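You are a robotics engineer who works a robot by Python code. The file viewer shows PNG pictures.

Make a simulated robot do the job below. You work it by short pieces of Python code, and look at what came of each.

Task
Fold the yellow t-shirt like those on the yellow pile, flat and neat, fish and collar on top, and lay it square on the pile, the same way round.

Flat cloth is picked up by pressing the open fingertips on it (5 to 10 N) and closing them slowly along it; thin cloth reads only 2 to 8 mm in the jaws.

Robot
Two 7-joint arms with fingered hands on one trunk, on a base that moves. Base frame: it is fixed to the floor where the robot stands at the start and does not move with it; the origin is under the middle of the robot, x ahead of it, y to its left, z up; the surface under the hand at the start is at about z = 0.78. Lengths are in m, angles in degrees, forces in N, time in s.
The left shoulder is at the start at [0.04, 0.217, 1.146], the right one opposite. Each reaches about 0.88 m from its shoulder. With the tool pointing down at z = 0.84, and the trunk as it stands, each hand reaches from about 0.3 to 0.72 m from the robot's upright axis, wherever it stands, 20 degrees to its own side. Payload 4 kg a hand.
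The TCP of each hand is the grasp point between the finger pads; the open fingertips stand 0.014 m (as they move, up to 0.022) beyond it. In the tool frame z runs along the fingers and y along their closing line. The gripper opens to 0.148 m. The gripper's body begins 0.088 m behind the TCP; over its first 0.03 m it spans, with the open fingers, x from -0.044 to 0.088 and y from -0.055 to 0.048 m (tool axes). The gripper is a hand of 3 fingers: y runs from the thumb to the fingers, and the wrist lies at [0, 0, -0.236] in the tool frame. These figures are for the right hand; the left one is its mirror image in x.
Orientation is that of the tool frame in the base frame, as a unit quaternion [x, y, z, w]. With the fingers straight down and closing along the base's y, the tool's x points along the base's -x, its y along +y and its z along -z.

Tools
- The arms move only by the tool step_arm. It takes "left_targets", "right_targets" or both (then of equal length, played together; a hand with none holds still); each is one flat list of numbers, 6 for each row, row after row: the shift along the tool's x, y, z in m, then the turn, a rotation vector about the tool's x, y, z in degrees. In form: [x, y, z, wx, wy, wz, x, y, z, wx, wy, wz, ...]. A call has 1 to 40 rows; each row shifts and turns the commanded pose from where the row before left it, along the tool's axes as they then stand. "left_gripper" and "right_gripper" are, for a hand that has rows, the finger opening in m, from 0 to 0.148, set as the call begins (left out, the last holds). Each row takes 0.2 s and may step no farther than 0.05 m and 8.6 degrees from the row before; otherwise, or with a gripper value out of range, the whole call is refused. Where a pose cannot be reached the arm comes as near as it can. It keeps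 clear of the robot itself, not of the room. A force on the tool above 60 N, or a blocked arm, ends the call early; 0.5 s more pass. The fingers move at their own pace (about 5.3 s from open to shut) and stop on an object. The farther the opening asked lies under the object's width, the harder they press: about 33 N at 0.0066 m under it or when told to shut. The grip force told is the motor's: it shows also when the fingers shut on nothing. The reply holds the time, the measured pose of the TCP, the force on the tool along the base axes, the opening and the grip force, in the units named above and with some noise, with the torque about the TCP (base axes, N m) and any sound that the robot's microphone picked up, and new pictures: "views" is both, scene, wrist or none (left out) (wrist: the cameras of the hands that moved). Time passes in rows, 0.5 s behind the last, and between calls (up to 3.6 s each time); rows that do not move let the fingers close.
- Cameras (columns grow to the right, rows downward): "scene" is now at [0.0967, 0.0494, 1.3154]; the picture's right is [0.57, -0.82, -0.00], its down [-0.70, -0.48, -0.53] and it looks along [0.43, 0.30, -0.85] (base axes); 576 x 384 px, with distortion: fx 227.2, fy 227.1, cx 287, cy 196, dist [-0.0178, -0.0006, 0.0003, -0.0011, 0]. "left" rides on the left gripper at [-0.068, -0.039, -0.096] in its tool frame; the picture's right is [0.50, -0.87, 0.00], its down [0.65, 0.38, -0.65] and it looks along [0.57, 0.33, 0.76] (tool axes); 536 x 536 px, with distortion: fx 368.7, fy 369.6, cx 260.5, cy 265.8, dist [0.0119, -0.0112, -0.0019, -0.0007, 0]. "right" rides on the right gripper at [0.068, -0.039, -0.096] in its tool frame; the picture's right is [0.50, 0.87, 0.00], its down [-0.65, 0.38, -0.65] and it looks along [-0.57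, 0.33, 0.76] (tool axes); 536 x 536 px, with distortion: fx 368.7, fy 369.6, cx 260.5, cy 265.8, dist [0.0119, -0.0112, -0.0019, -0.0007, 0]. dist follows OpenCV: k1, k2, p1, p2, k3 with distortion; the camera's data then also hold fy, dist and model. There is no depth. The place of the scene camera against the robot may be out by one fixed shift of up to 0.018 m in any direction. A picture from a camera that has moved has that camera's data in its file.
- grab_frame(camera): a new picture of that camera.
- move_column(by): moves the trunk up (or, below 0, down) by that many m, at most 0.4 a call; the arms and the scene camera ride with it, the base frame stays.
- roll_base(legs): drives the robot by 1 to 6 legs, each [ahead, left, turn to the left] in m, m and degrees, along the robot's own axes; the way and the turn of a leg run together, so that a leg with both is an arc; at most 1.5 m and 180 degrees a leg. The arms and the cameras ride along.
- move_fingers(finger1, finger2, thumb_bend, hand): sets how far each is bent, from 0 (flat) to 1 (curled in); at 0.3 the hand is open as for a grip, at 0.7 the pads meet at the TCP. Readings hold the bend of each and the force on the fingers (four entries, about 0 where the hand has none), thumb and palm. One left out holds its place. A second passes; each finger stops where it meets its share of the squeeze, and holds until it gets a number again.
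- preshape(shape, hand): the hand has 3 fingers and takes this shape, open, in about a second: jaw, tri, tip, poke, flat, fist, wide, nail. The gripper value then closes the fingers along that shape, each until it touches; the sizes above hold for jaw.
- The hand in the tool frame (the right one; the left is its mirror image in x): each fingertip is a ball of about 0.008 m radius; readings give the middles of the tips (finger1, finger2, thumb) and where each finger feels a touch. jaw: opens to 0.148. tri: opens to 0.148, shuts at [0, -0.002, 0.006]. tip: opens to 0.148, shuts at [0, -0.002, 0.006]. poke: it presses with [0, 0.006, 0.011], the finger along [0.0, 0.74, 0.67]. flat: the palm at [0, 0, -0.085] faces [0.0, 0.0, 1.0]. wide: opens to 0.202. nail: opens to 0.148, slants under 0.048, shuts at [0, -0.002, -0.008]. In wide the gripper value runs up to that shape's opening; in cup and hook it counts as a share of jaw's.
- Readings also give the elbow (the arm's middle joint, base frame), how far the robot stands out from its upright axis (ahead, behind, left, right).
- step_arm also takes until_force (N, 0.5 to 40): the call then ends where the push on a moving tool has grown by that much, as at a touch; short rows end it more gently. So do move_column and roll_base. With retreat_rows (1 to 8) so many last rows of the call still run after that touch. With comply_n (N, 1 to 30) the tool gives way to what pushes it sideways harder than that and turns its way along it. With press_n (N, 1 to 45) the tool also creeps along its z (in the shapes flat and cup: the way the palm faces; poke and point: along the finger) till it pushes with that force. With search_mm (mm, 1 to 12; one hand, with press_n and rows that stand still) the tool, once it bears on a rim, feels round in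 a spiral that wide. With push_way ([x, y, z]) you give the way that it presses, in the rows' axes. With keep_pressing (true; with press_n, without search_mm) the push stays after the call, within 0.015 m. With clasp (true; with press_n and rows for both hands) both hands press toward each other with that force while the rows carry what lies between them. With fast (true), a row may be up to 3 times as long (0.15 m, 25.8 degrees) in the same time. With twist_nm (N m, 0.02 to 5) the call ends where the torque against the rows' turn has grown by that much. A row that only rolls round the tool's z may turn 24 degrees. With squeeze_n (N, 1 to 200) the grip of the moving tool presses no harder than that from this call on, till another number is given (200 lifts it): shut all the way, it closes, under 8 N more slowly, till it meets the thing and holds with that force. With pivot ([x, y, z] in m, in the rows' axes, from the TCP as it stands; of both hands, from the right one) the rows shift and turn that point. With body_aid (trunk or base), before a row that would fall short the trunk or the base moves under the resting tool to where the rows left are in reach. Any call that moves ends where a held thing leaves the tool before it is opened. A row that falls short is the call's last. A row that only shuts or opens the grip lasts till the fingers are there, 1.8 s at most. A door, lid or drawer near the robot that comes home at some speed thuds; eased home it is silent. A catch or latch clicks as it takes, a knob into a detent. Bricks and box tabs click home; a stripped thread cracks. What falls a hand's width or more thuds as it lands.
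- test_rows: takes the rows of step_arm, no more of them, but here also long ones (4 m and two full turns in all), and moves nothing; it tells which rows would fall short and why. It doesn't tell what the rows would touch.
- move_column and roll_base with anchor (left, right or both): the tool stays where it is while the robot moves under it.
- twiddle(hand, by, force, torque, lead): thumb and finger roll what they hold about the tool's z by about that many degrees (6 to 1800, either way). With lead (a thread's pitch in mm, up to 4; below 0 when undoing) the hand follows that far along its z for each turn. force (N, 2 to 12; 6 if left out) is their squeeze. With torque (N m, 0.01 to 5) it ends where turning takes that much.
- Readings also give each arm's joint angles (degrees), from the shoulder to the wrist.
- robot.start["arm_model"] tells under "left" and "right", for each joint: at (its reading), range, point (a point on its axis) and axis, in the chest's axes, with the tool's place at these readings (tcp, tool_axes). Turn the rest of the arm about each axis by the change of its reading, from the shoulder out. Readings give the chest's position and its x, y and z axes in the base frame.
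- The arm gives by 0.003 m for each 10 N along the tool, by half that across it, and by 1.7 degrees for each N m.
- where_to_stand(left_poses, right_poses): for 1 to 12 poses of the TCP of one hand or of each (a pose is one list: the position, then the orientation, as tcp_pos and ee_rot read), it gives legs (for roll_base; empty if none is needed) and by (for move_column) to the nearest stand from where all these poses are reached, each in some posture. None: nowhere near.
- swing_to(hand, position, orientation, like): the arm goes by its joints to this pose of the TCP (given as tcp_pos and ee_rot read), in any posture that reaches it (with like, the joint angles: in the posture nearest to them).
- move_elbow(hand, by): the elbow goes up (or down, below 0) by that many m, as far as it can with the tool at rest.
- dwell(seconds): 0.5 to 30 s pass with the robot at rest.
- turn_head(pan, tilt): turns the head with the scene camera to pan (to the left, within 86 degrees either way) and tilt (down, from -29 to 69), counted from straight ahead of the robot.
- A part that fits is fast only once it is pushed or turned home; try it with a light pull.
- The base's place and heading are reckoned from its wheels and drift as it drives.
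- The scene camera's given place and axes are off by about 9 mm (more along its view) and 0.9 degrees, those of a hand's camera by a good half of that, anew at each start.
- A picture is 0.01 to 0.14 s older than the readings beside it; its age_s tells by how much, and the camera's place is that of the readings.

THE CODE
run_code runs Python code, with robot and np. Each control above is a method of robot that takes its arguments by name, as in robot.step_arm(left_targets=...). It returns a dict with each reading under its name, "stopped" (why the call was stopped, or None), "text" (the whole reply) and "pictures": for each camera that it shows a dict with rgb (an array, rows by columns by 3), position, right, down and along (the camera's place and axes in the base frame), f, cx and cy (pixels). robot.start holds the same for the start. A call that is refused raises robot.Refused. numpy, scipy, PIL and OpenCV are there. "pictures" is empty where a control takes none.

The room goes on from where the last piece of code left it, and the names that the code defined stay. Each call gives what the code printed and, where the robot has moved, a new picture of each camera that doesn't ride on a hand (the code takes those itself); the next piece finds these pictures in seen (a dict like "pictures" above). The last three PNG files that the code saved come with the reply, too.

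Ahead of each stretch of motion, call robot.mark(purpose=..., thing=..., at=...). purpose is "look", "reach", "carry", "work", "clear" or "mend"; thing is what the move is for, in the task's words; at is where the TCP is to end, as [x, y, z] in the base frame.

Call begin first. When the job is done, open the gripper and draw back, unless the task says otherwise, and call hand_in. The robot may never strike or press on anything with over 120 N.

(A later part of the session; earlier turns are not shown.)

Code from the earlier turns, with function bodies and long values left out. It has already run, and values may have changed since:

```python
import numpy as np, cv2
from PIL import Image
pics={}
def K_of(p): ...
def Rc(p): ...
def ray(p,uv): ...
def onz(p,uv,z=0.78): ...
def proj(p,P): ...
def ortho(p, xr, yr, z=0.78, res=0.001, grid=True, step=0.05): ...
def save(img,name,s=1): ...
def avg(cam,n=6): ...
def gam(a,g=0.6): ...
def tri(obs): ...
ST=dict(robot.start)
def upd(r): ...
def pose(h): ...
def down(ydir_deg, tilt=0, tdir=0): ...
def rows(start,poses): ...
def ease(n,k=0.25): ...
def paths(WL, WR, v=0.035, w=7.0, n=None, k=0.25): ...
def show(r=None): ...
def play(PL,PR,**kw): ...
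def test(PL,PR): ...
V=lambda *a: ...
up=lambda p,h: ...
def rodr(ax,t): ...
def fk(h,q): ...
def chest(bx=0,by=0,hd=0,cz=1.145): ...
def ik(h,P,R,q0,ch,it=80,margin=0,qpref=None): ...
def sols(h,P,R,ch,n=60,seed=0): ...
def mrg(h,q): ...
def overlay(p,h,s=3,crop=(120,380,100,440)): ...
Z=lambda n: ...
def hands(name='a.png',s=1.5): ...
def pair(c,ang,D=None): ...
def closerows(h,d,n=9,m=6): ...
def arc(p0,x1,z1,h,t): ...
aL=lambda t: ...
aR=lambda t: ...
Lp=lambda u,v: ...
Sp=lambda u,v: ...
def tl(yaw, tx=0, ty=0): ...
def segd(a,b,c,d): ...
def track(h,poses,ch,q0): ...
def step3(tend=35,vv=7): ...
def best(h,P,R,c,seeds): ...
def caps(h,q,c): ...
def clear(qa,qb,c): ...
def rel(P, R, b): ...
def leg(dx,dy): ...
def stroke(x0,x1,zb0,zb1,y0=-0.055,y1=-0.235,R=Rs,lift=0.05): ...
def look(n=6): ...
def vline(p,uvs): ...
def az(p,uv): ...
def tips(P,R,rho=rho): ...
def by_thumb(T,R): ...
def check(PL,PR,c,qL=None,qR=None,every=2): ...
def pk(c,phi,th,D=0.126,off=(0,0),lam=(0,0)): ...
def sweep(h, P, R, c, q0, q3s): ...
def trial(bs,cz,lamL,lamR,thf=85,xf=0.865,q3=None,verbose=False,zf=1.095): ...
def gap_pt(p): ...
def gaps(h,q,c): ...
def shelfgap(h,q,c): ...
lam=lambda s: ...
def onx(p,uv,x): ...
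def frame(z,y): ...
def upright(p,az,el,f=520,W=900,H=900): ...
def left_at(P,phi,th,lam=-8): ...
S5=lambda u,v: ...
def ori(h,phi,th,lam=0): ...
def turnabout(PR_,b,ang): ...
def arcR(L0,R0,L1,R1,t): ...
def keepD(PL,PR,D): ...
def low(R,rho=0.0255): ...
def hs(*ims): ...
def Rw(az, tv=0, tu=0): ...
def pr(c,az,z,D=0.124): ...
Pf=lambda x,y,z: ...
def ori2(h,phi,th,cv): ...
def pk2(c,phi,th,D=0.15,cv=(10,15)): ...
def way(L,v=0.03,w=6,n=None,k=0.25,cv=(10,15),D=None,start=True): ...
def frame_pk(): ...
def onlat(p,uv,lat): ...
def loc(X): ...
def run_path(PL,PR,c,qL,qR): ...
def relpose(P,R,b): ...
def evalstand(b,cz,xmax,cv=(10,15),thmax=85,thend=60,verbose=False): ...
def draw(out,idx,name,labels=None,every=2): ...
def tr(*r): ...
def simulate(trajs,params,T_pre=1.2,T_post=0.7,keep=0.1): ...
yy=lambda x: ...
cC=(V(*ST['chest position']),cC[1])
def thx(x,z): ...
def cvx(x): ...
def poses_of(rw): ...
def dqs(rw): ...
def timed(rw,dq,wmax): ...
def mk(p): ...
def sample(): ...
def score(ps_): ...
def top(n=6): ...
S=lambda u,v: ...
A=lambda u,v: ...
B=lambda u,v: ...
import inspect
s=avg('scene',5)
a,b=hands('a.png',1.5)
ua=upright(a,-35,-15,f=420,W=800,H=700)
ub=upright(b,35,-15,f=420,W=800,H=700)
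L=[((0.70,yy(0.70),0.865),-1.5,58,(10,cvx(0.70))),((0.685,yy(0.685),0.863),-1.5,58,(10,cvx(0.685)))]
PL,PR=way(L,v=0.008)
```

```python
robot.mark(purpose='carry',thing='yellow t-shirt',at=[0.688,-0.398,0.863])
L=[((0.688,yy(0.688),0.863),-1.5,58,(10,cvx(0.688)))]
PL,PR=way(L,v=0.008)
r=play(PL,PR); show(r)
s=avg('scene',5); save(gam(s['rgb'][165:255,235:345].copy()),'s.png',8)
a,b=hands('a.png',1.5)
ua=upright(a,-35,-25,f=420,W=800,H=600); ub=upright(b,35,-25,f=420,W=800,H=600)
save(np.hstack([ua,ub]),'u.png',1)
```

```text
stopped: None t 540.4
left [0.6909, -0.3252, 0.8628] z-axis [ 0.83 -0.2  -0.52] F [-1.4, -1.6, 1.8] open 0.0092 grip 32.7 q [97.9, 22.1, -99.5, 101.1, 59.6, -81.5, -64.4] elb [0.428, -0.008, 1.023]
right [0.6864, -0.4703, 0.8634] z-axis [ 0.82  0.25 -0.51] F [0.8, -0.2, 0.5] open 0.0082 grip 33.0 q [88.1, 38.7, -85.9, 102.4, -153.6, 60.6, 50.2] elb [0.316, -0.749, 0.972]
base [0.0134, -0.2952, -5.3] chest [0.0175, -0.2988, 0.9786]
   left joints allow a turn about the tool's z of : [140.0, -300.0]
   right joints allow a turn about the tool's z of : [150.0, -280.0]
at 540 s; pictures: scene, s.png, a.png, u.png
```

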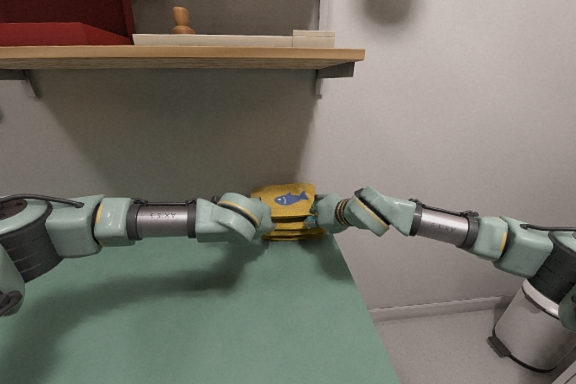

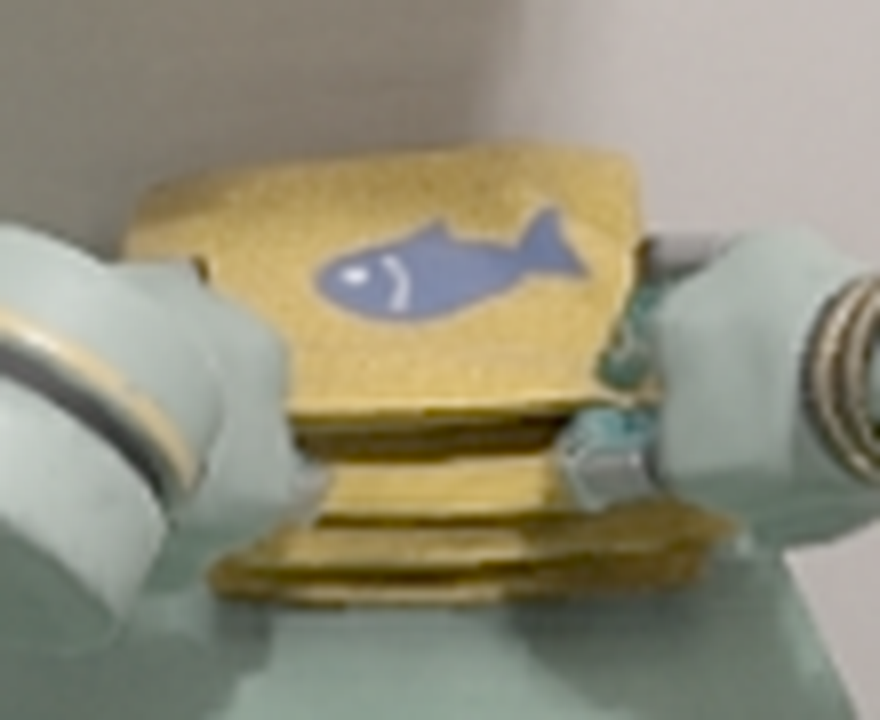

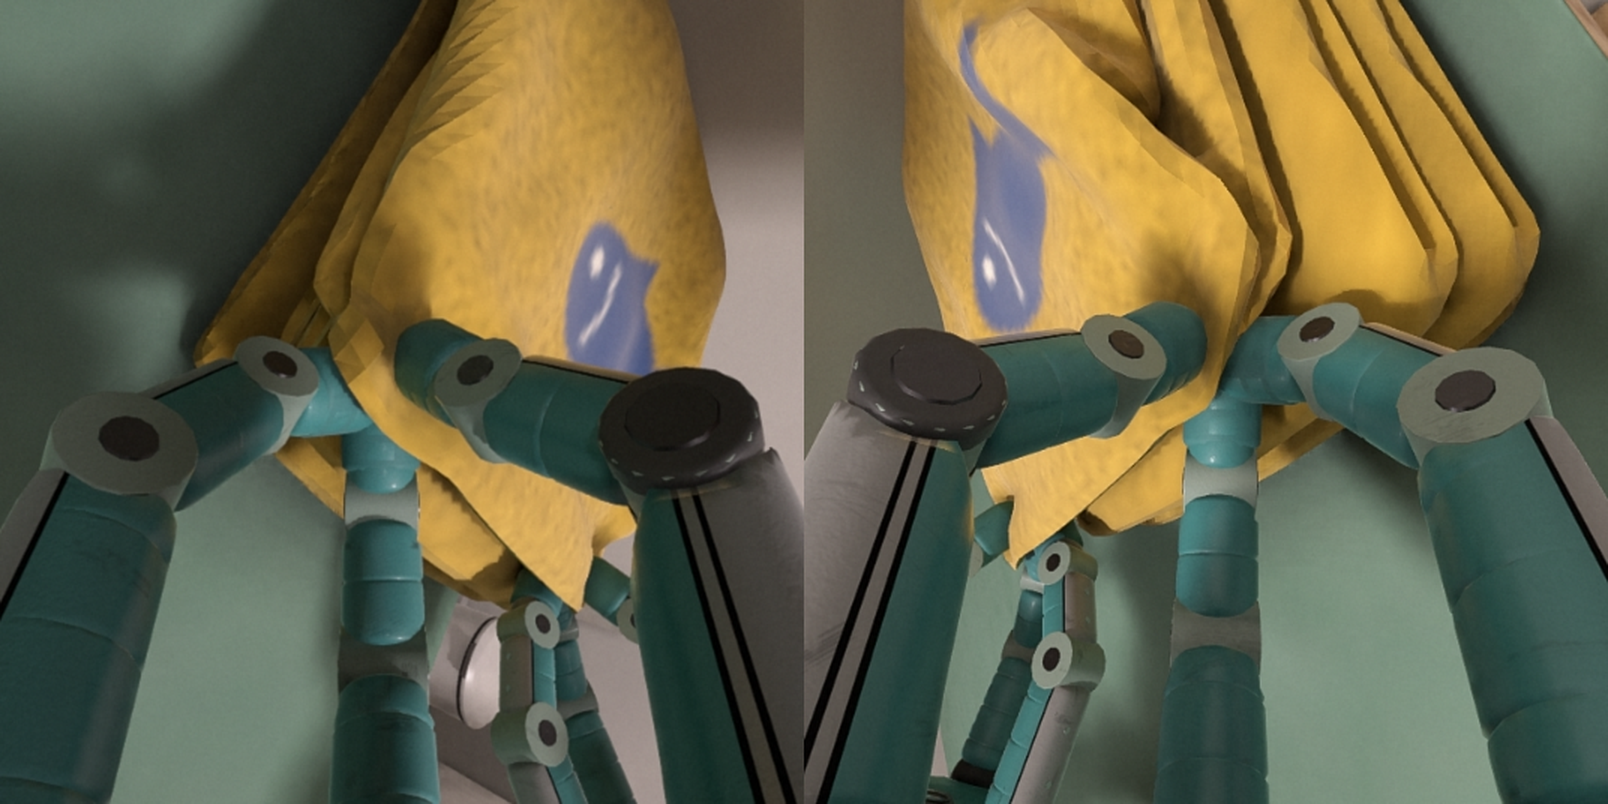

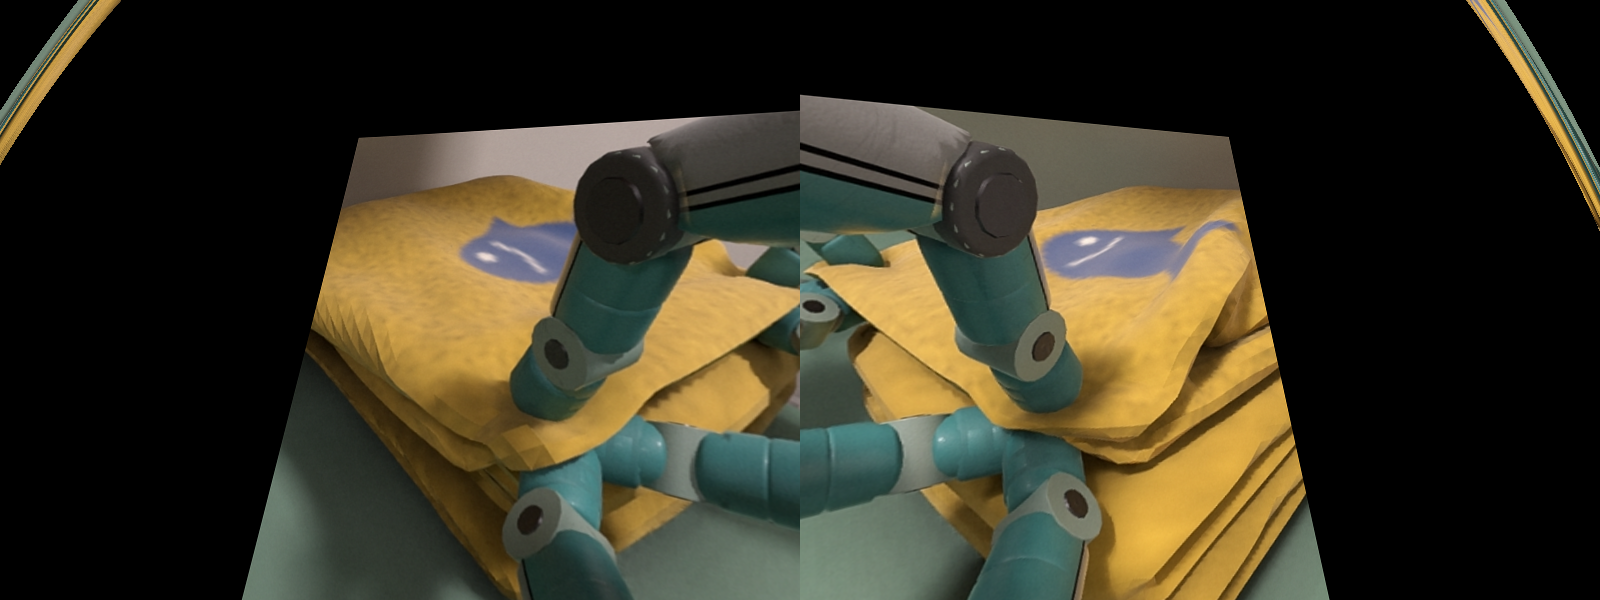

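```python
print(s['position'])
def sc(u,v): return (235+(u+0.5)/8-0.5,165+(v+0.5)/8-0.5)
def la(u,v): return ((u+0.5)/1.5-0.5,(v+0.5)/1.5-0.5)
def rb(u,v): return ((u-804+0.5)/1.5-0.5,(v+0.5)/1.5-0.5)
print('eye',tri([(a,la(597,264)),(b,rb(991,272)),(s,sc(354,276))]))
print('eye hands',tri([(a,la(597,264)),(b,rb(991,272))]))
print('fin',tri([(a,la(659,261)),(b,rb(970,117)),(s,sc(444,219))]))
print('tail1',tri([(b,rb(975,22)),(s,sc(590,275))]))
print('crest',tri([(a,la(728,260)),(s,sc(510,140))]))
for uv in[(140,195),(200,170),(300,155),(400,150),(510,140),(635,155)]:
    print(uv,[onx(s,sc(*uv),x).round(3) for x in (0.84,0.87,0.90)])
save(gam(a['rgb'][:280,150:536].copy()),'a.png',3); save(gam(b['rgb'][:280,0:536].copy()),'b.png',2.5)
```

```text
[ 0.1564 -0.3179  1.2052]
eye (array([ 0.78114715, -0.38618477,  0.87135749]), [array([-2.5, -5. ]), array([-2.6,  3.3]), array([1.2, 0.1])])
eye hands (array([ 0.78074701, -0.38991982,  0.87127722]), [array([-1.1,  0.4]), array([-1. , -0.4])])
fin (array([ 0.81537343, -0.42622245,  0.87802123]), [array([-3.5, -2.1]), array([-2.3,  3. ]), array([ 0.8, -0.3])])
tail1 (array([ 0.77530905, -0.47735342,  0.88157262]), [array([31.2, 24.8]), array([ 0.7, -3.8])])
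crest (array([ 0.83771054, -0.45487967,  0.90007398]), [array([ 1. , -0.5]), array([0.1, 0.2])])
(140, 195) [array([ 0.84 , -0.301,  0.885]), array([ 0.87 , -0.3  ,  0.871]), array([ 0.9  , -0.3  ,  0.857])]
(200, 170) [array([ 0.84 , -0.326,  0.894]), array([ 0.87 , -0.326,  0.881]), array([ 0.9  , -0.327,  0.867])]
(300, 155) [array([ 0.84 , -0.367,  0.899]), array([ 0.87 , -0.369,  0.885]), array([ 0.9  , -0.372,  0.872])]
(400, 150) [array([ 0.84 , -0.409,  0.898]), array([ 0.87 , -0.413,  0.885]), array([ 0.9  , -0.417,  0.871])]
(510, 140) [array([ 0.84 , -0.455,  0.9  ]), array([ 0.87 , -0.461,  0.886]), array([ 0.9  , -0.467,  0.873])]
(635, 155) [array([ 0.84 , -0.509,  0.889]), array([ 0.87 , -0.518,  0.876]), array([ 0.9  , -0.526,  0.862])]
at 540 s; pictures: a.png, b.png
```

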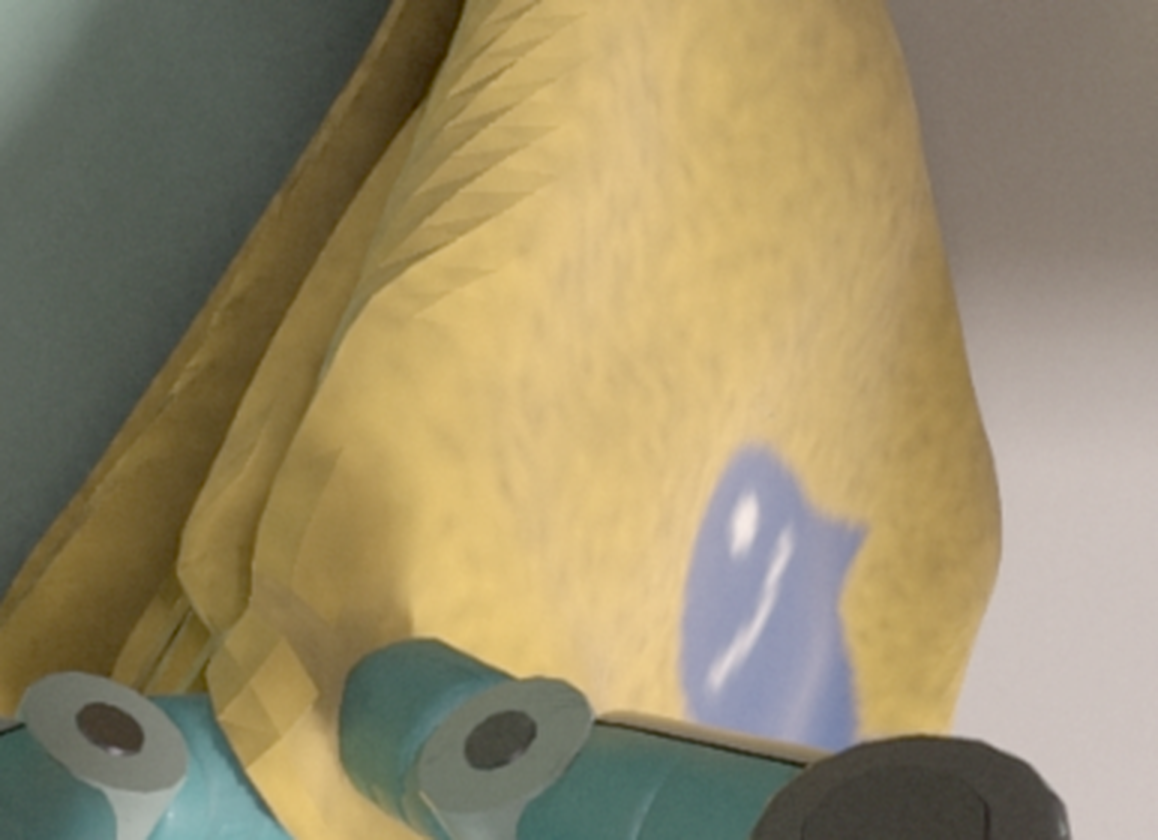

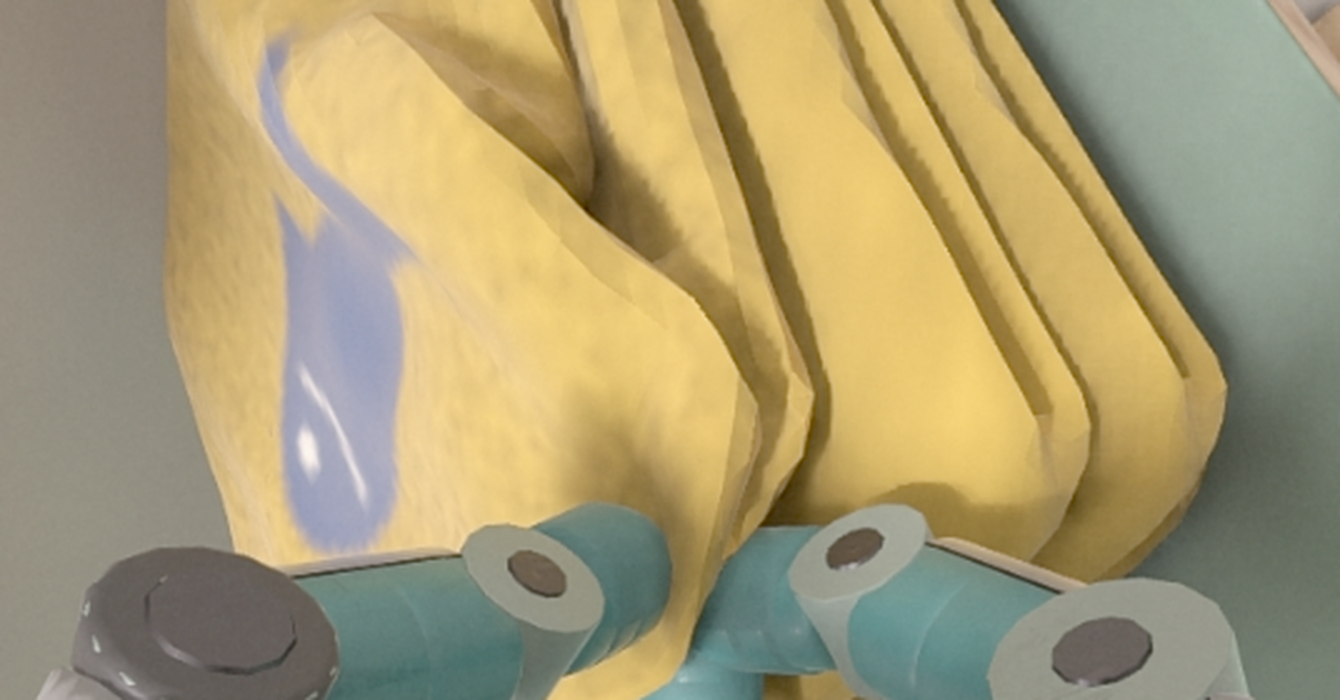

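```python
print(type(pics), list(pics.keys()) if isinstance(pics,dict) else len(pics))
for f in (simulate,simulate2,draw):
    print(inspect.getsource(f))
```

```text
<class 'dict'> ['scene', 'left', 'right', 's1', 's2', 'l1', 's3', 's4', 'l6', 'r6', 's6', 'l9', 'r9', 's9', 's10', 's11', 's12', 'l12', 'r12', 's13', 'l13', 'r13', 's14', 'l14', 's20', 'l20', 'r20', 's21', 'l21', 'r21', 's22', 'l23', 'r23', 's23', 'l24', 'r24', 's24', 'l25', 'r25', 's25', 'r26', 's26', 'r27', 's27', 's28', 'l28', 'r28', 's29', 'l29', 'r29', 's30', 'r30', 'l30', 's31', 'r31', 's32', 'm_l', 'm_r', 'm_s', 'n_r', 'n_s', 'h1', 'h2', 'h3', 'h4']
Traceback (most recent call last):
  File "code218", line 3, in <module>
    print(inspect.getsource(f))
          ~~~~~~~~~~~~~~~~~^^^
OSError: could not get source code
at 540 s; pictures: none, as the robot has not moved
```

```python
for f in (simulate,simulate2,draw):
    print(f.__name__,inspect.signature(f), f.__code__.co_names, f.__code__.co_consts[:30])
names=[k for k,v in globals().items() if isinstance(v,dict) and 'rgb' in v and 'position' in v]
for k in names: print(k,np.round(globals()[k]['position'],3),globals()[k]['rgb'].shape)
for k in ['h1','h2','h3','h4']:
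    v=pics[k]; print(k,type(v), [np.round(p['position'],3) for p in v] if isinstance(v,(list,tuple)) else (v.keys()))
```

```text
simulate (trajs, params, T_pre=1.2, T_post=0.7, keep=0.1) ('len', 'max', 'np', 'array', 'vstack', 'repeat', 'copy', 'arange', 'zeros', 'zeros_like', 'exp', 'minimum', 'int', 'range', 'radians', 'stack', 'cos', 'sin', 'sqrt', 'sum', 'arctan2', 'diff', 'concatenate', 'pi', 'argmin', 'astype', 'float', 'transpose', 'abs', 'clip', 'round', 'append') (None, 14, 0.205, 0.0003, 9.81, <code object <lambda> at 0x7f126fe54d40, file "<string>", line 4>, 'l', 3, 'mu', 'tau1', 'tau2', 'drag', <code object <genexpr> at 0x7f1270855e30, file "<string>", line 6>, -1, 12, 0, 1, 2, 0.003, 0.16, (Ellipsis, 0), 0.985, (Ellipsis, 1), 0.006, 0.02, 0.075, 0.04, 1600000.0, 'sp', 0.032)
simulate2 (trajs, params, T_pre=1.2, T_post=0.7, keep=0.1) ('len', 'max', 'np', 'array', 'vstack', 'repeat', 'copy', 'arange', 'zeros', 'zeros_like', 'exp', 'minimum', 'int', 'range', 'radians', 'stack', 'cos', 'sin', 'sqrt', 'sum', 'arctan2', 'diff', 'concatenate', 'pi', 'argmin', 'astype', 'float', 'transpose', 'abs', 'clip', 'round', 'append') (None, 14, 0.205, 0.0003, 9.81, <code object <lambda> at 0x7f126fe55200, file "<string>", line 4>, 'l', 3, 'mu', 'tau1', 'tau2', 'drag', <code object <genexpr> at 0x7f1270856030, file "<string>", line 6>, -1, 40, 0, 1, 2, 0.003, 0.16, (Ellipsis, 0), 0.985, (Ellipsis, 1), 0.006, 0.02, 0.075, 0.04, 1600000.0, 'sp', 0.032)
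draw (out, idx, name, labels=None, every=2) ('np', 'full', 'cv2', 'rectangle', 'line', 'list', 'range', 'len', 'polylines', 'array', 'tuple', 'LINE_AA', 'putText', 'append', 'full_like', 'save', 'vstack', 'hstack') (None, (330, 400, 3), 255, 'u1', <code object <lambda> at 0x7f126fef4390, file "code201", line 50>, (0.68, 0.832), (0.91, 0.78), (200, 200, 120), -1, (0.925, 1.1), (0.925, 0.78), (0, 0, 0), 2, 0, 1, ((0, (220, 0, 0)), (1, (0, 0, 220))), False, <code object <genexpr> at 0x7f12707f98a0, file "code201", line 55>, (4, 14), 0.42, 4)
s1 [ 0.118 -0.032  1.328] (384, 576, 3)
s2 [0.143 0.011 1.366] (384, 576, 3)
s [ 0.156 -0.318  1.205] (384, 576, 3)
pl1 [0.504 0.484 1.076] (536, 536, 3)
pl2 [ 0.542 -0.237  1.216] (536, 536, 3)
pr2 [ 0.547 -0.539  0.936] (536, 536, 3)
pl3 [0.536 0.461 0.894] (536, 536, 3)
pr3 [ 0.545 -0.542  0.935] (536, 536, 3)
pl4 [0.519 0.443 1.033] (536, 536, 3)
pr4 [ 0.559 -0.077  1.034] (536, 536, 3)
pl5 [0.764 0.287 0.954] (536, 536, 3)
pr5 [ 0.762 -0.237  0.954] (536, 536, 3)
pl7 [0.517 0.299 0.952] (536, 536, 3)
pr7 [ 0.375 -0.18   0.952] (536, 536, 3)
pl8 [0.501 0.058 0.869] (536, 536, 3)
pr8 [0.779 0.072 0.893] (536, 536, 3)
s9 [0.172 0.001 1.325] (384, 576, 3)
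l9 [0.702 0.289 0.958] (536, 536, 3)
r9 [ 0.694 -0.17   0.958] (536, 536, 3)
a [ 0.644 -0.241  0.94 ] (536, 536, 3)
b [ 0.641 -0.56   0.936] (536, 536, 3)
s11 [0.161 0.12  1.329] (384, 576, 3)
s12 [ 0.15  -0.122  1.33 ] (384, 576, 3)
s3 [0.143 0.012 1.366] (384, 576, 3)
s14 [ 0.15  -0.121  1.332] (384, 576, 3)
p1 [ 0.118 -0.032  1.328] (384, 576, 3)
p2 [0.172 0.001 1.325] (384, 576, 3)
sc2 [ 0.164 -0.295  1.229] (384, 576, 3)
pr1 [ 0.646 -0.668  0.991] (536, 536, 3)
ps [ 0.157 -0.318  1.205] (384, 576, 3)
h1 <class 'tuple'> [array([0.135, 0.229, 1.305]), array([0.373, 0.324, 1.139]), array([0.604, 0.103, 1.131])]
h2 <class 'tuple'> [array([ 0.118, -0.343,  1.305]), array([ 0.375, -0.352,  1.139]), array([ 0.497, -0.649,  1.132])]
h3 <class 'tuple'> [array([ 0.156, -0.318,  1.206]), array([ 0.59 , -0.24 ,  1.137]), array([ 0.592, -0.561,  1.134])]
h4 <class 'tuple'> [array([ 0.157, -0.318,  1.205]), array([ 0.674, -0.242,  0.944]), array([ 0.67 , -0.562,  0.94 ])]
at 540 s; pictures: none, as the robot has not moved
```

```python
def crop(p,c,w,hh,s):
    uv=proj(p,V(*c))[0];u0=int(np.clip(uv[0]-w/2,0,576-w));v0=int(np.clip(uv[1]-hh/2,0,384-hh))
    im=Image.fromarray(gam(p['rgb'][v0:v0+hh,u0:u0+w].copy())).resize((w*s,hh*s),Image.LANCZOS);return np.array(im),(u0,v0)
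i1,_=crop(pics['h1'][0],(0.5,0.2,0.97),160,160,5);i2,_=crop(pics['h2'][0],(0.45,-0.5,0.97),160,160,5);i3,_=crop(pics['h3'][0],(0.66,-0.4,0.97),160,160,5)
save(np.hstack([i1,i3]),'s.png')
h3=pics['h3']
save(np.hstack([upright(h3[1],-55,-45,f=420,W=800,H=800),upright(h3[2],55,-45,f=420,W=800,H=800)]),'u.png')
save(np.hstack([h3[1]['rgb'],h3[2]['rgb']]),'a.png',1.5)
```

```text
at 540 s; pictures: s.png, u.png, a.png
```

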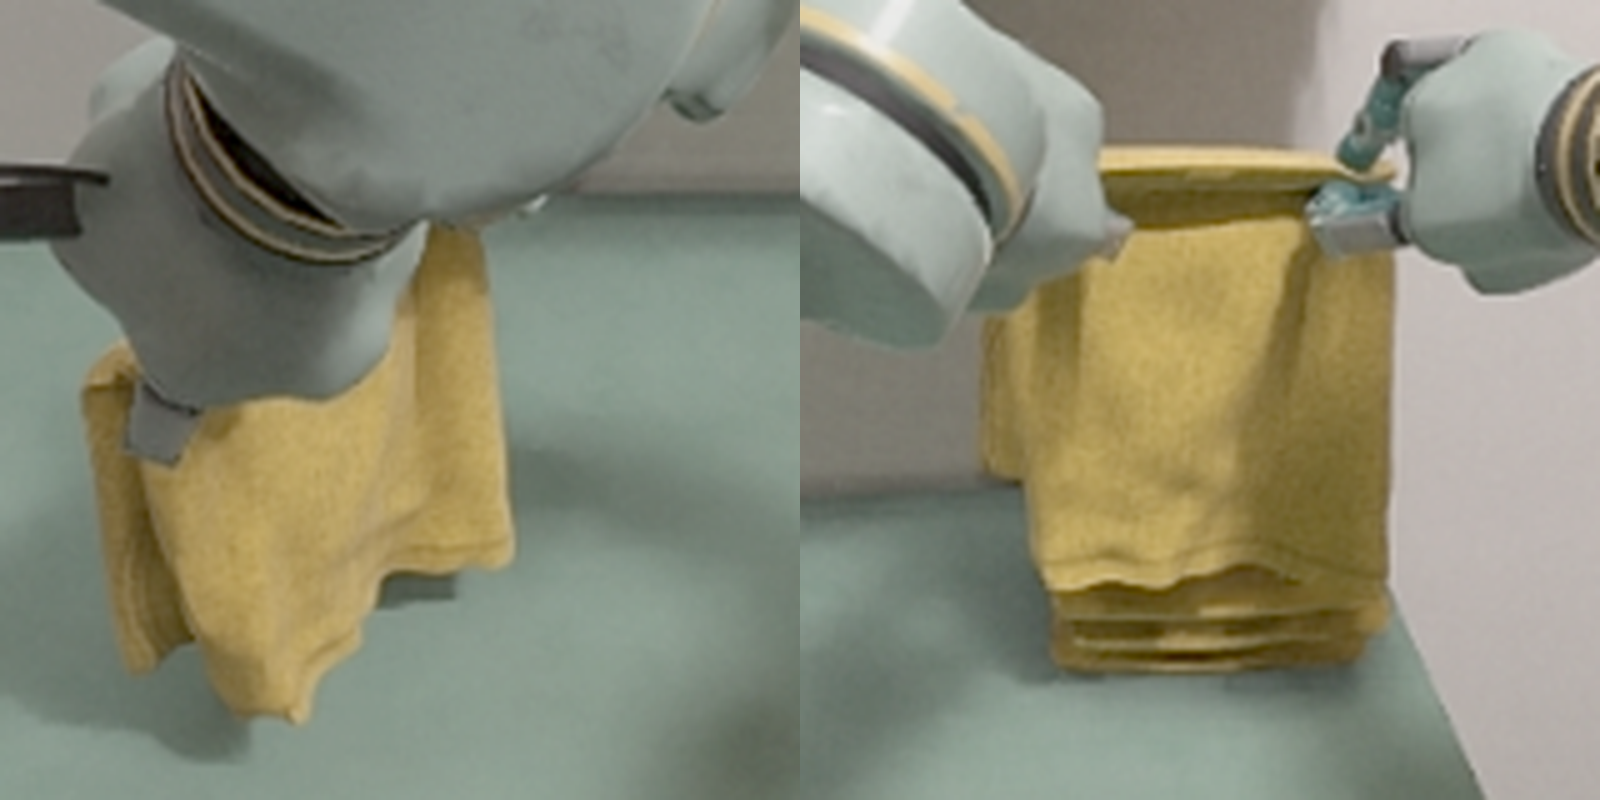

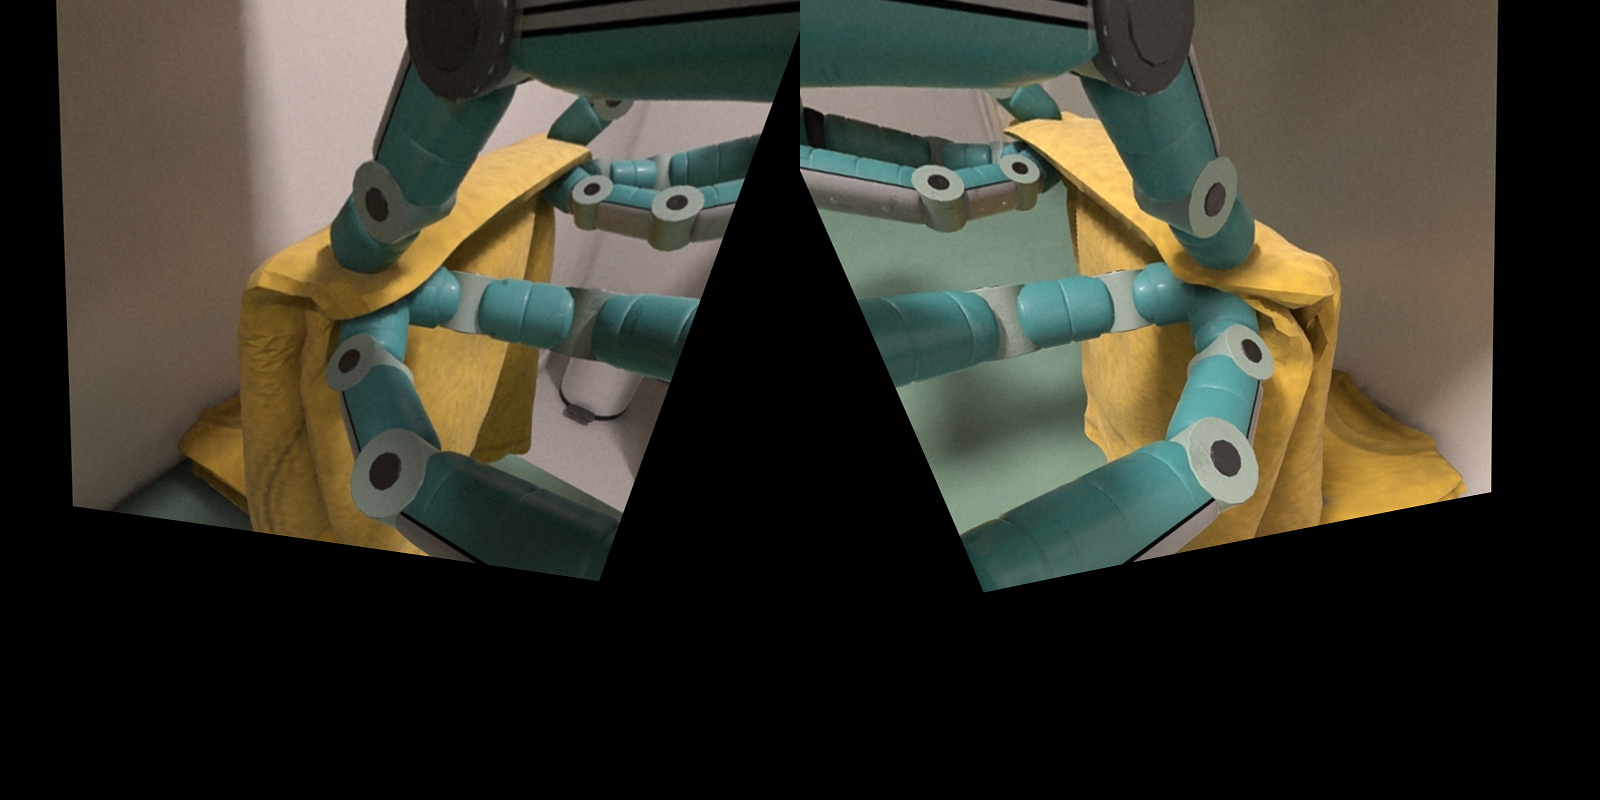

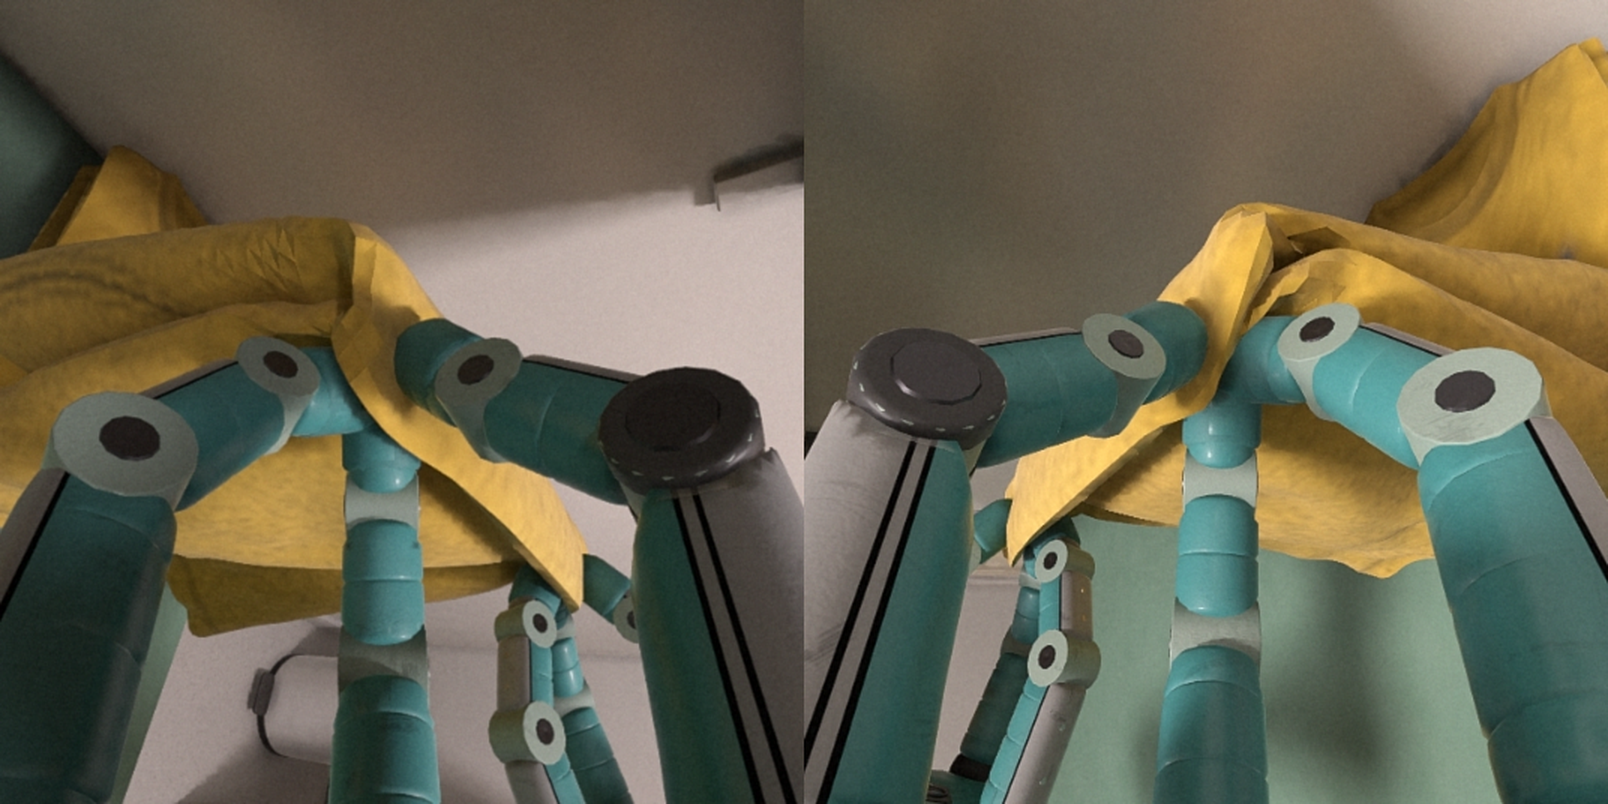

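```python
pics['h5']=(s,a,b)
def LL(rw): return [((x,yy(x),z),-1.5,th,(10,cvx(x))) for x,z,th in rw]
PL,PR=way(LL([(0.703,0.92,62),(0.742,0.975,68)]),v=0.022)
print(len(PL)); test(PL,PR)
check(PL,PR,cC,ST['left_joint angles'],ST['right_joint angles'],3)
robot.mark(purpose='mend',thing='yellow t-shirt',at=[0.742,-0.399,0.975])
r=play(PL,PR); show(r)
def look3():
    s=avg('scene',6); im,o=crop(s,(0.8,-0.4,0.9),120,110,8); save(im,'s.png'); print('crop origin',o)
    a,b=hands('a.png',1.5)
    return s,a,b
s,a,b=look3()
```

```text
7
every row is in reach
0 [ 0.69  -0.398  0.874] e 0.000 0.000 shelf 0.209 0.189 arm 0.058 [ 98  22 -99 100  60 -80 -66] [  88   38  -86  101 -153   60   50]
3 [ 0.709 -0.398  0.933] e 0.000 0.000 shelf 0.168 0.150 arm 0.058 [102  22 -98  97  60 -79 -70] [  93   36  -84   97 -151   60   47]
6 [ 0.742 -0.399  0.975] e 0.000 0.000 shelf 0.133 0.115 arm 0.058 [104  20 -96  89  57 -74 -75] [  95   33  -83   90 -150   56   44]
stopped: None t 542.8
left [0.7437, -0.3255, 0.9748] z-axis [ 0.91 -0.19 -0.37] F [-1.9, -2.2, 1.6] open 0.0092 grip 32.4 q [104.3, 20.4, -95.7, 90.5, 58.4, -75.8, -74.6] elb [0.422, -0.018, 1.062]
right [0.7399, -0.4723, 0.9747] z-axis [ 0.9   0.23 -0.36] F [0.6, 1.0, 0.0] open 0.0082 grip 33.4 q [95.8, 34.1, -83.1, 91.2, -150.3, 56.9, 44.9] elb [0.332, -0.725, 1.014]
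base [0.0134, -0.2952, -5.3] chest [0.0177, -0.2987, 0.9771]
   left joints allow a turn about the tool's z of : [130.0, -310.0]
   right joints allow a turn about the tool's z of : [150.0, -290.0]
crop origin (223, 132)
at 544 s; pictures: scene, s.png, a.png
```

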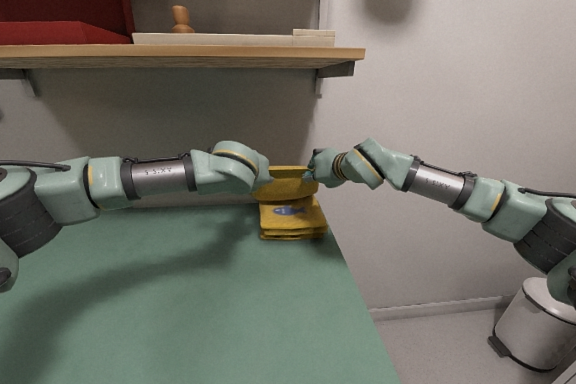

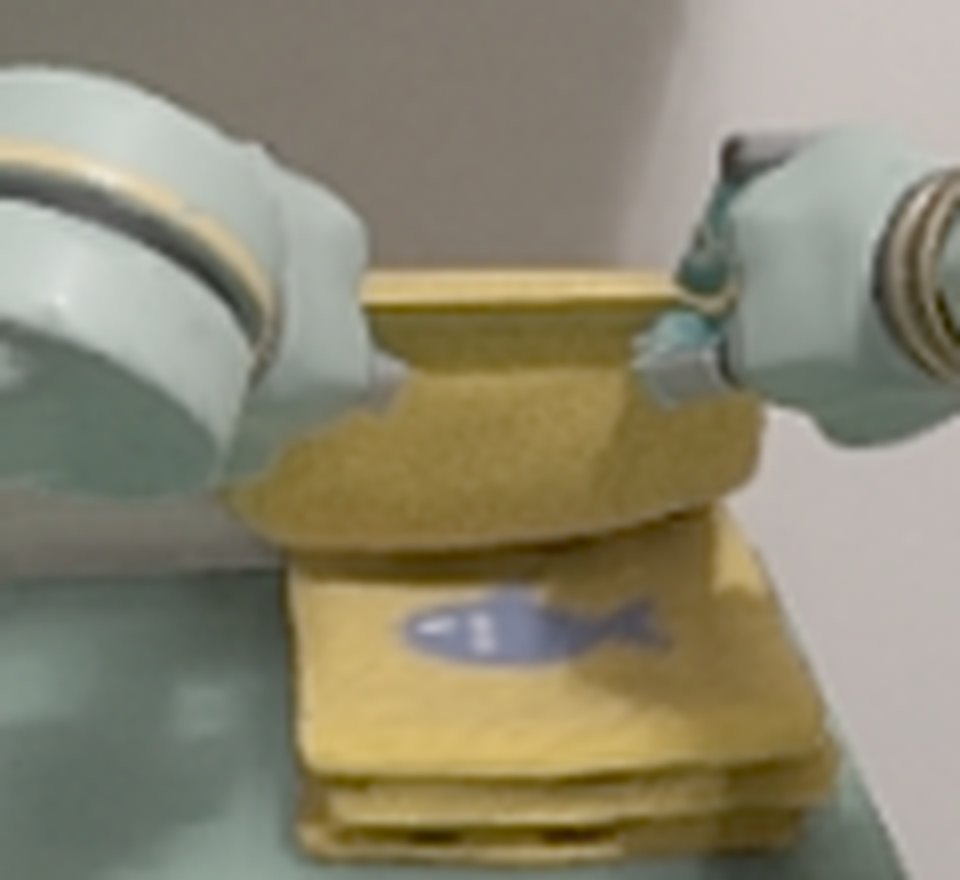

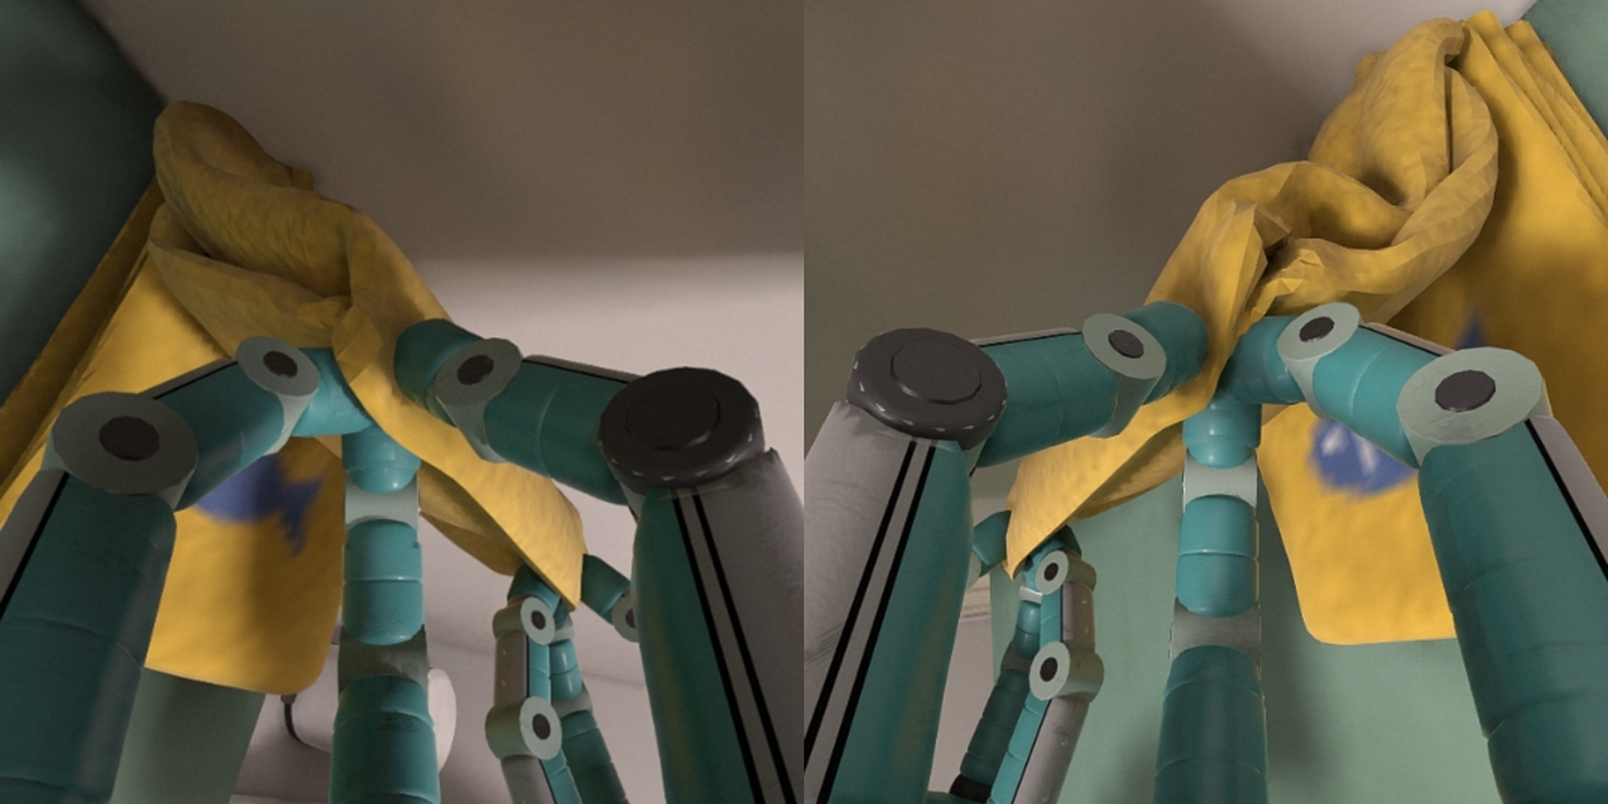

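```python
pics['h6']=(s,a,b)
a=avg('left',8);b=avg('right',8)
save(gam(upright(a,-25,-45,f=800,W=900,H=800)),'u.png')
save(gam(upright(b,25,-45,f=800,W=900,H=800)),'v.png')
print(a['position'],b['position'])
```

```text
[ 0.6841 -0.2415  1.0419] [ 0.6816 -0.5606  1.0397]
at 544 s; pictures: u.png, v.png
```

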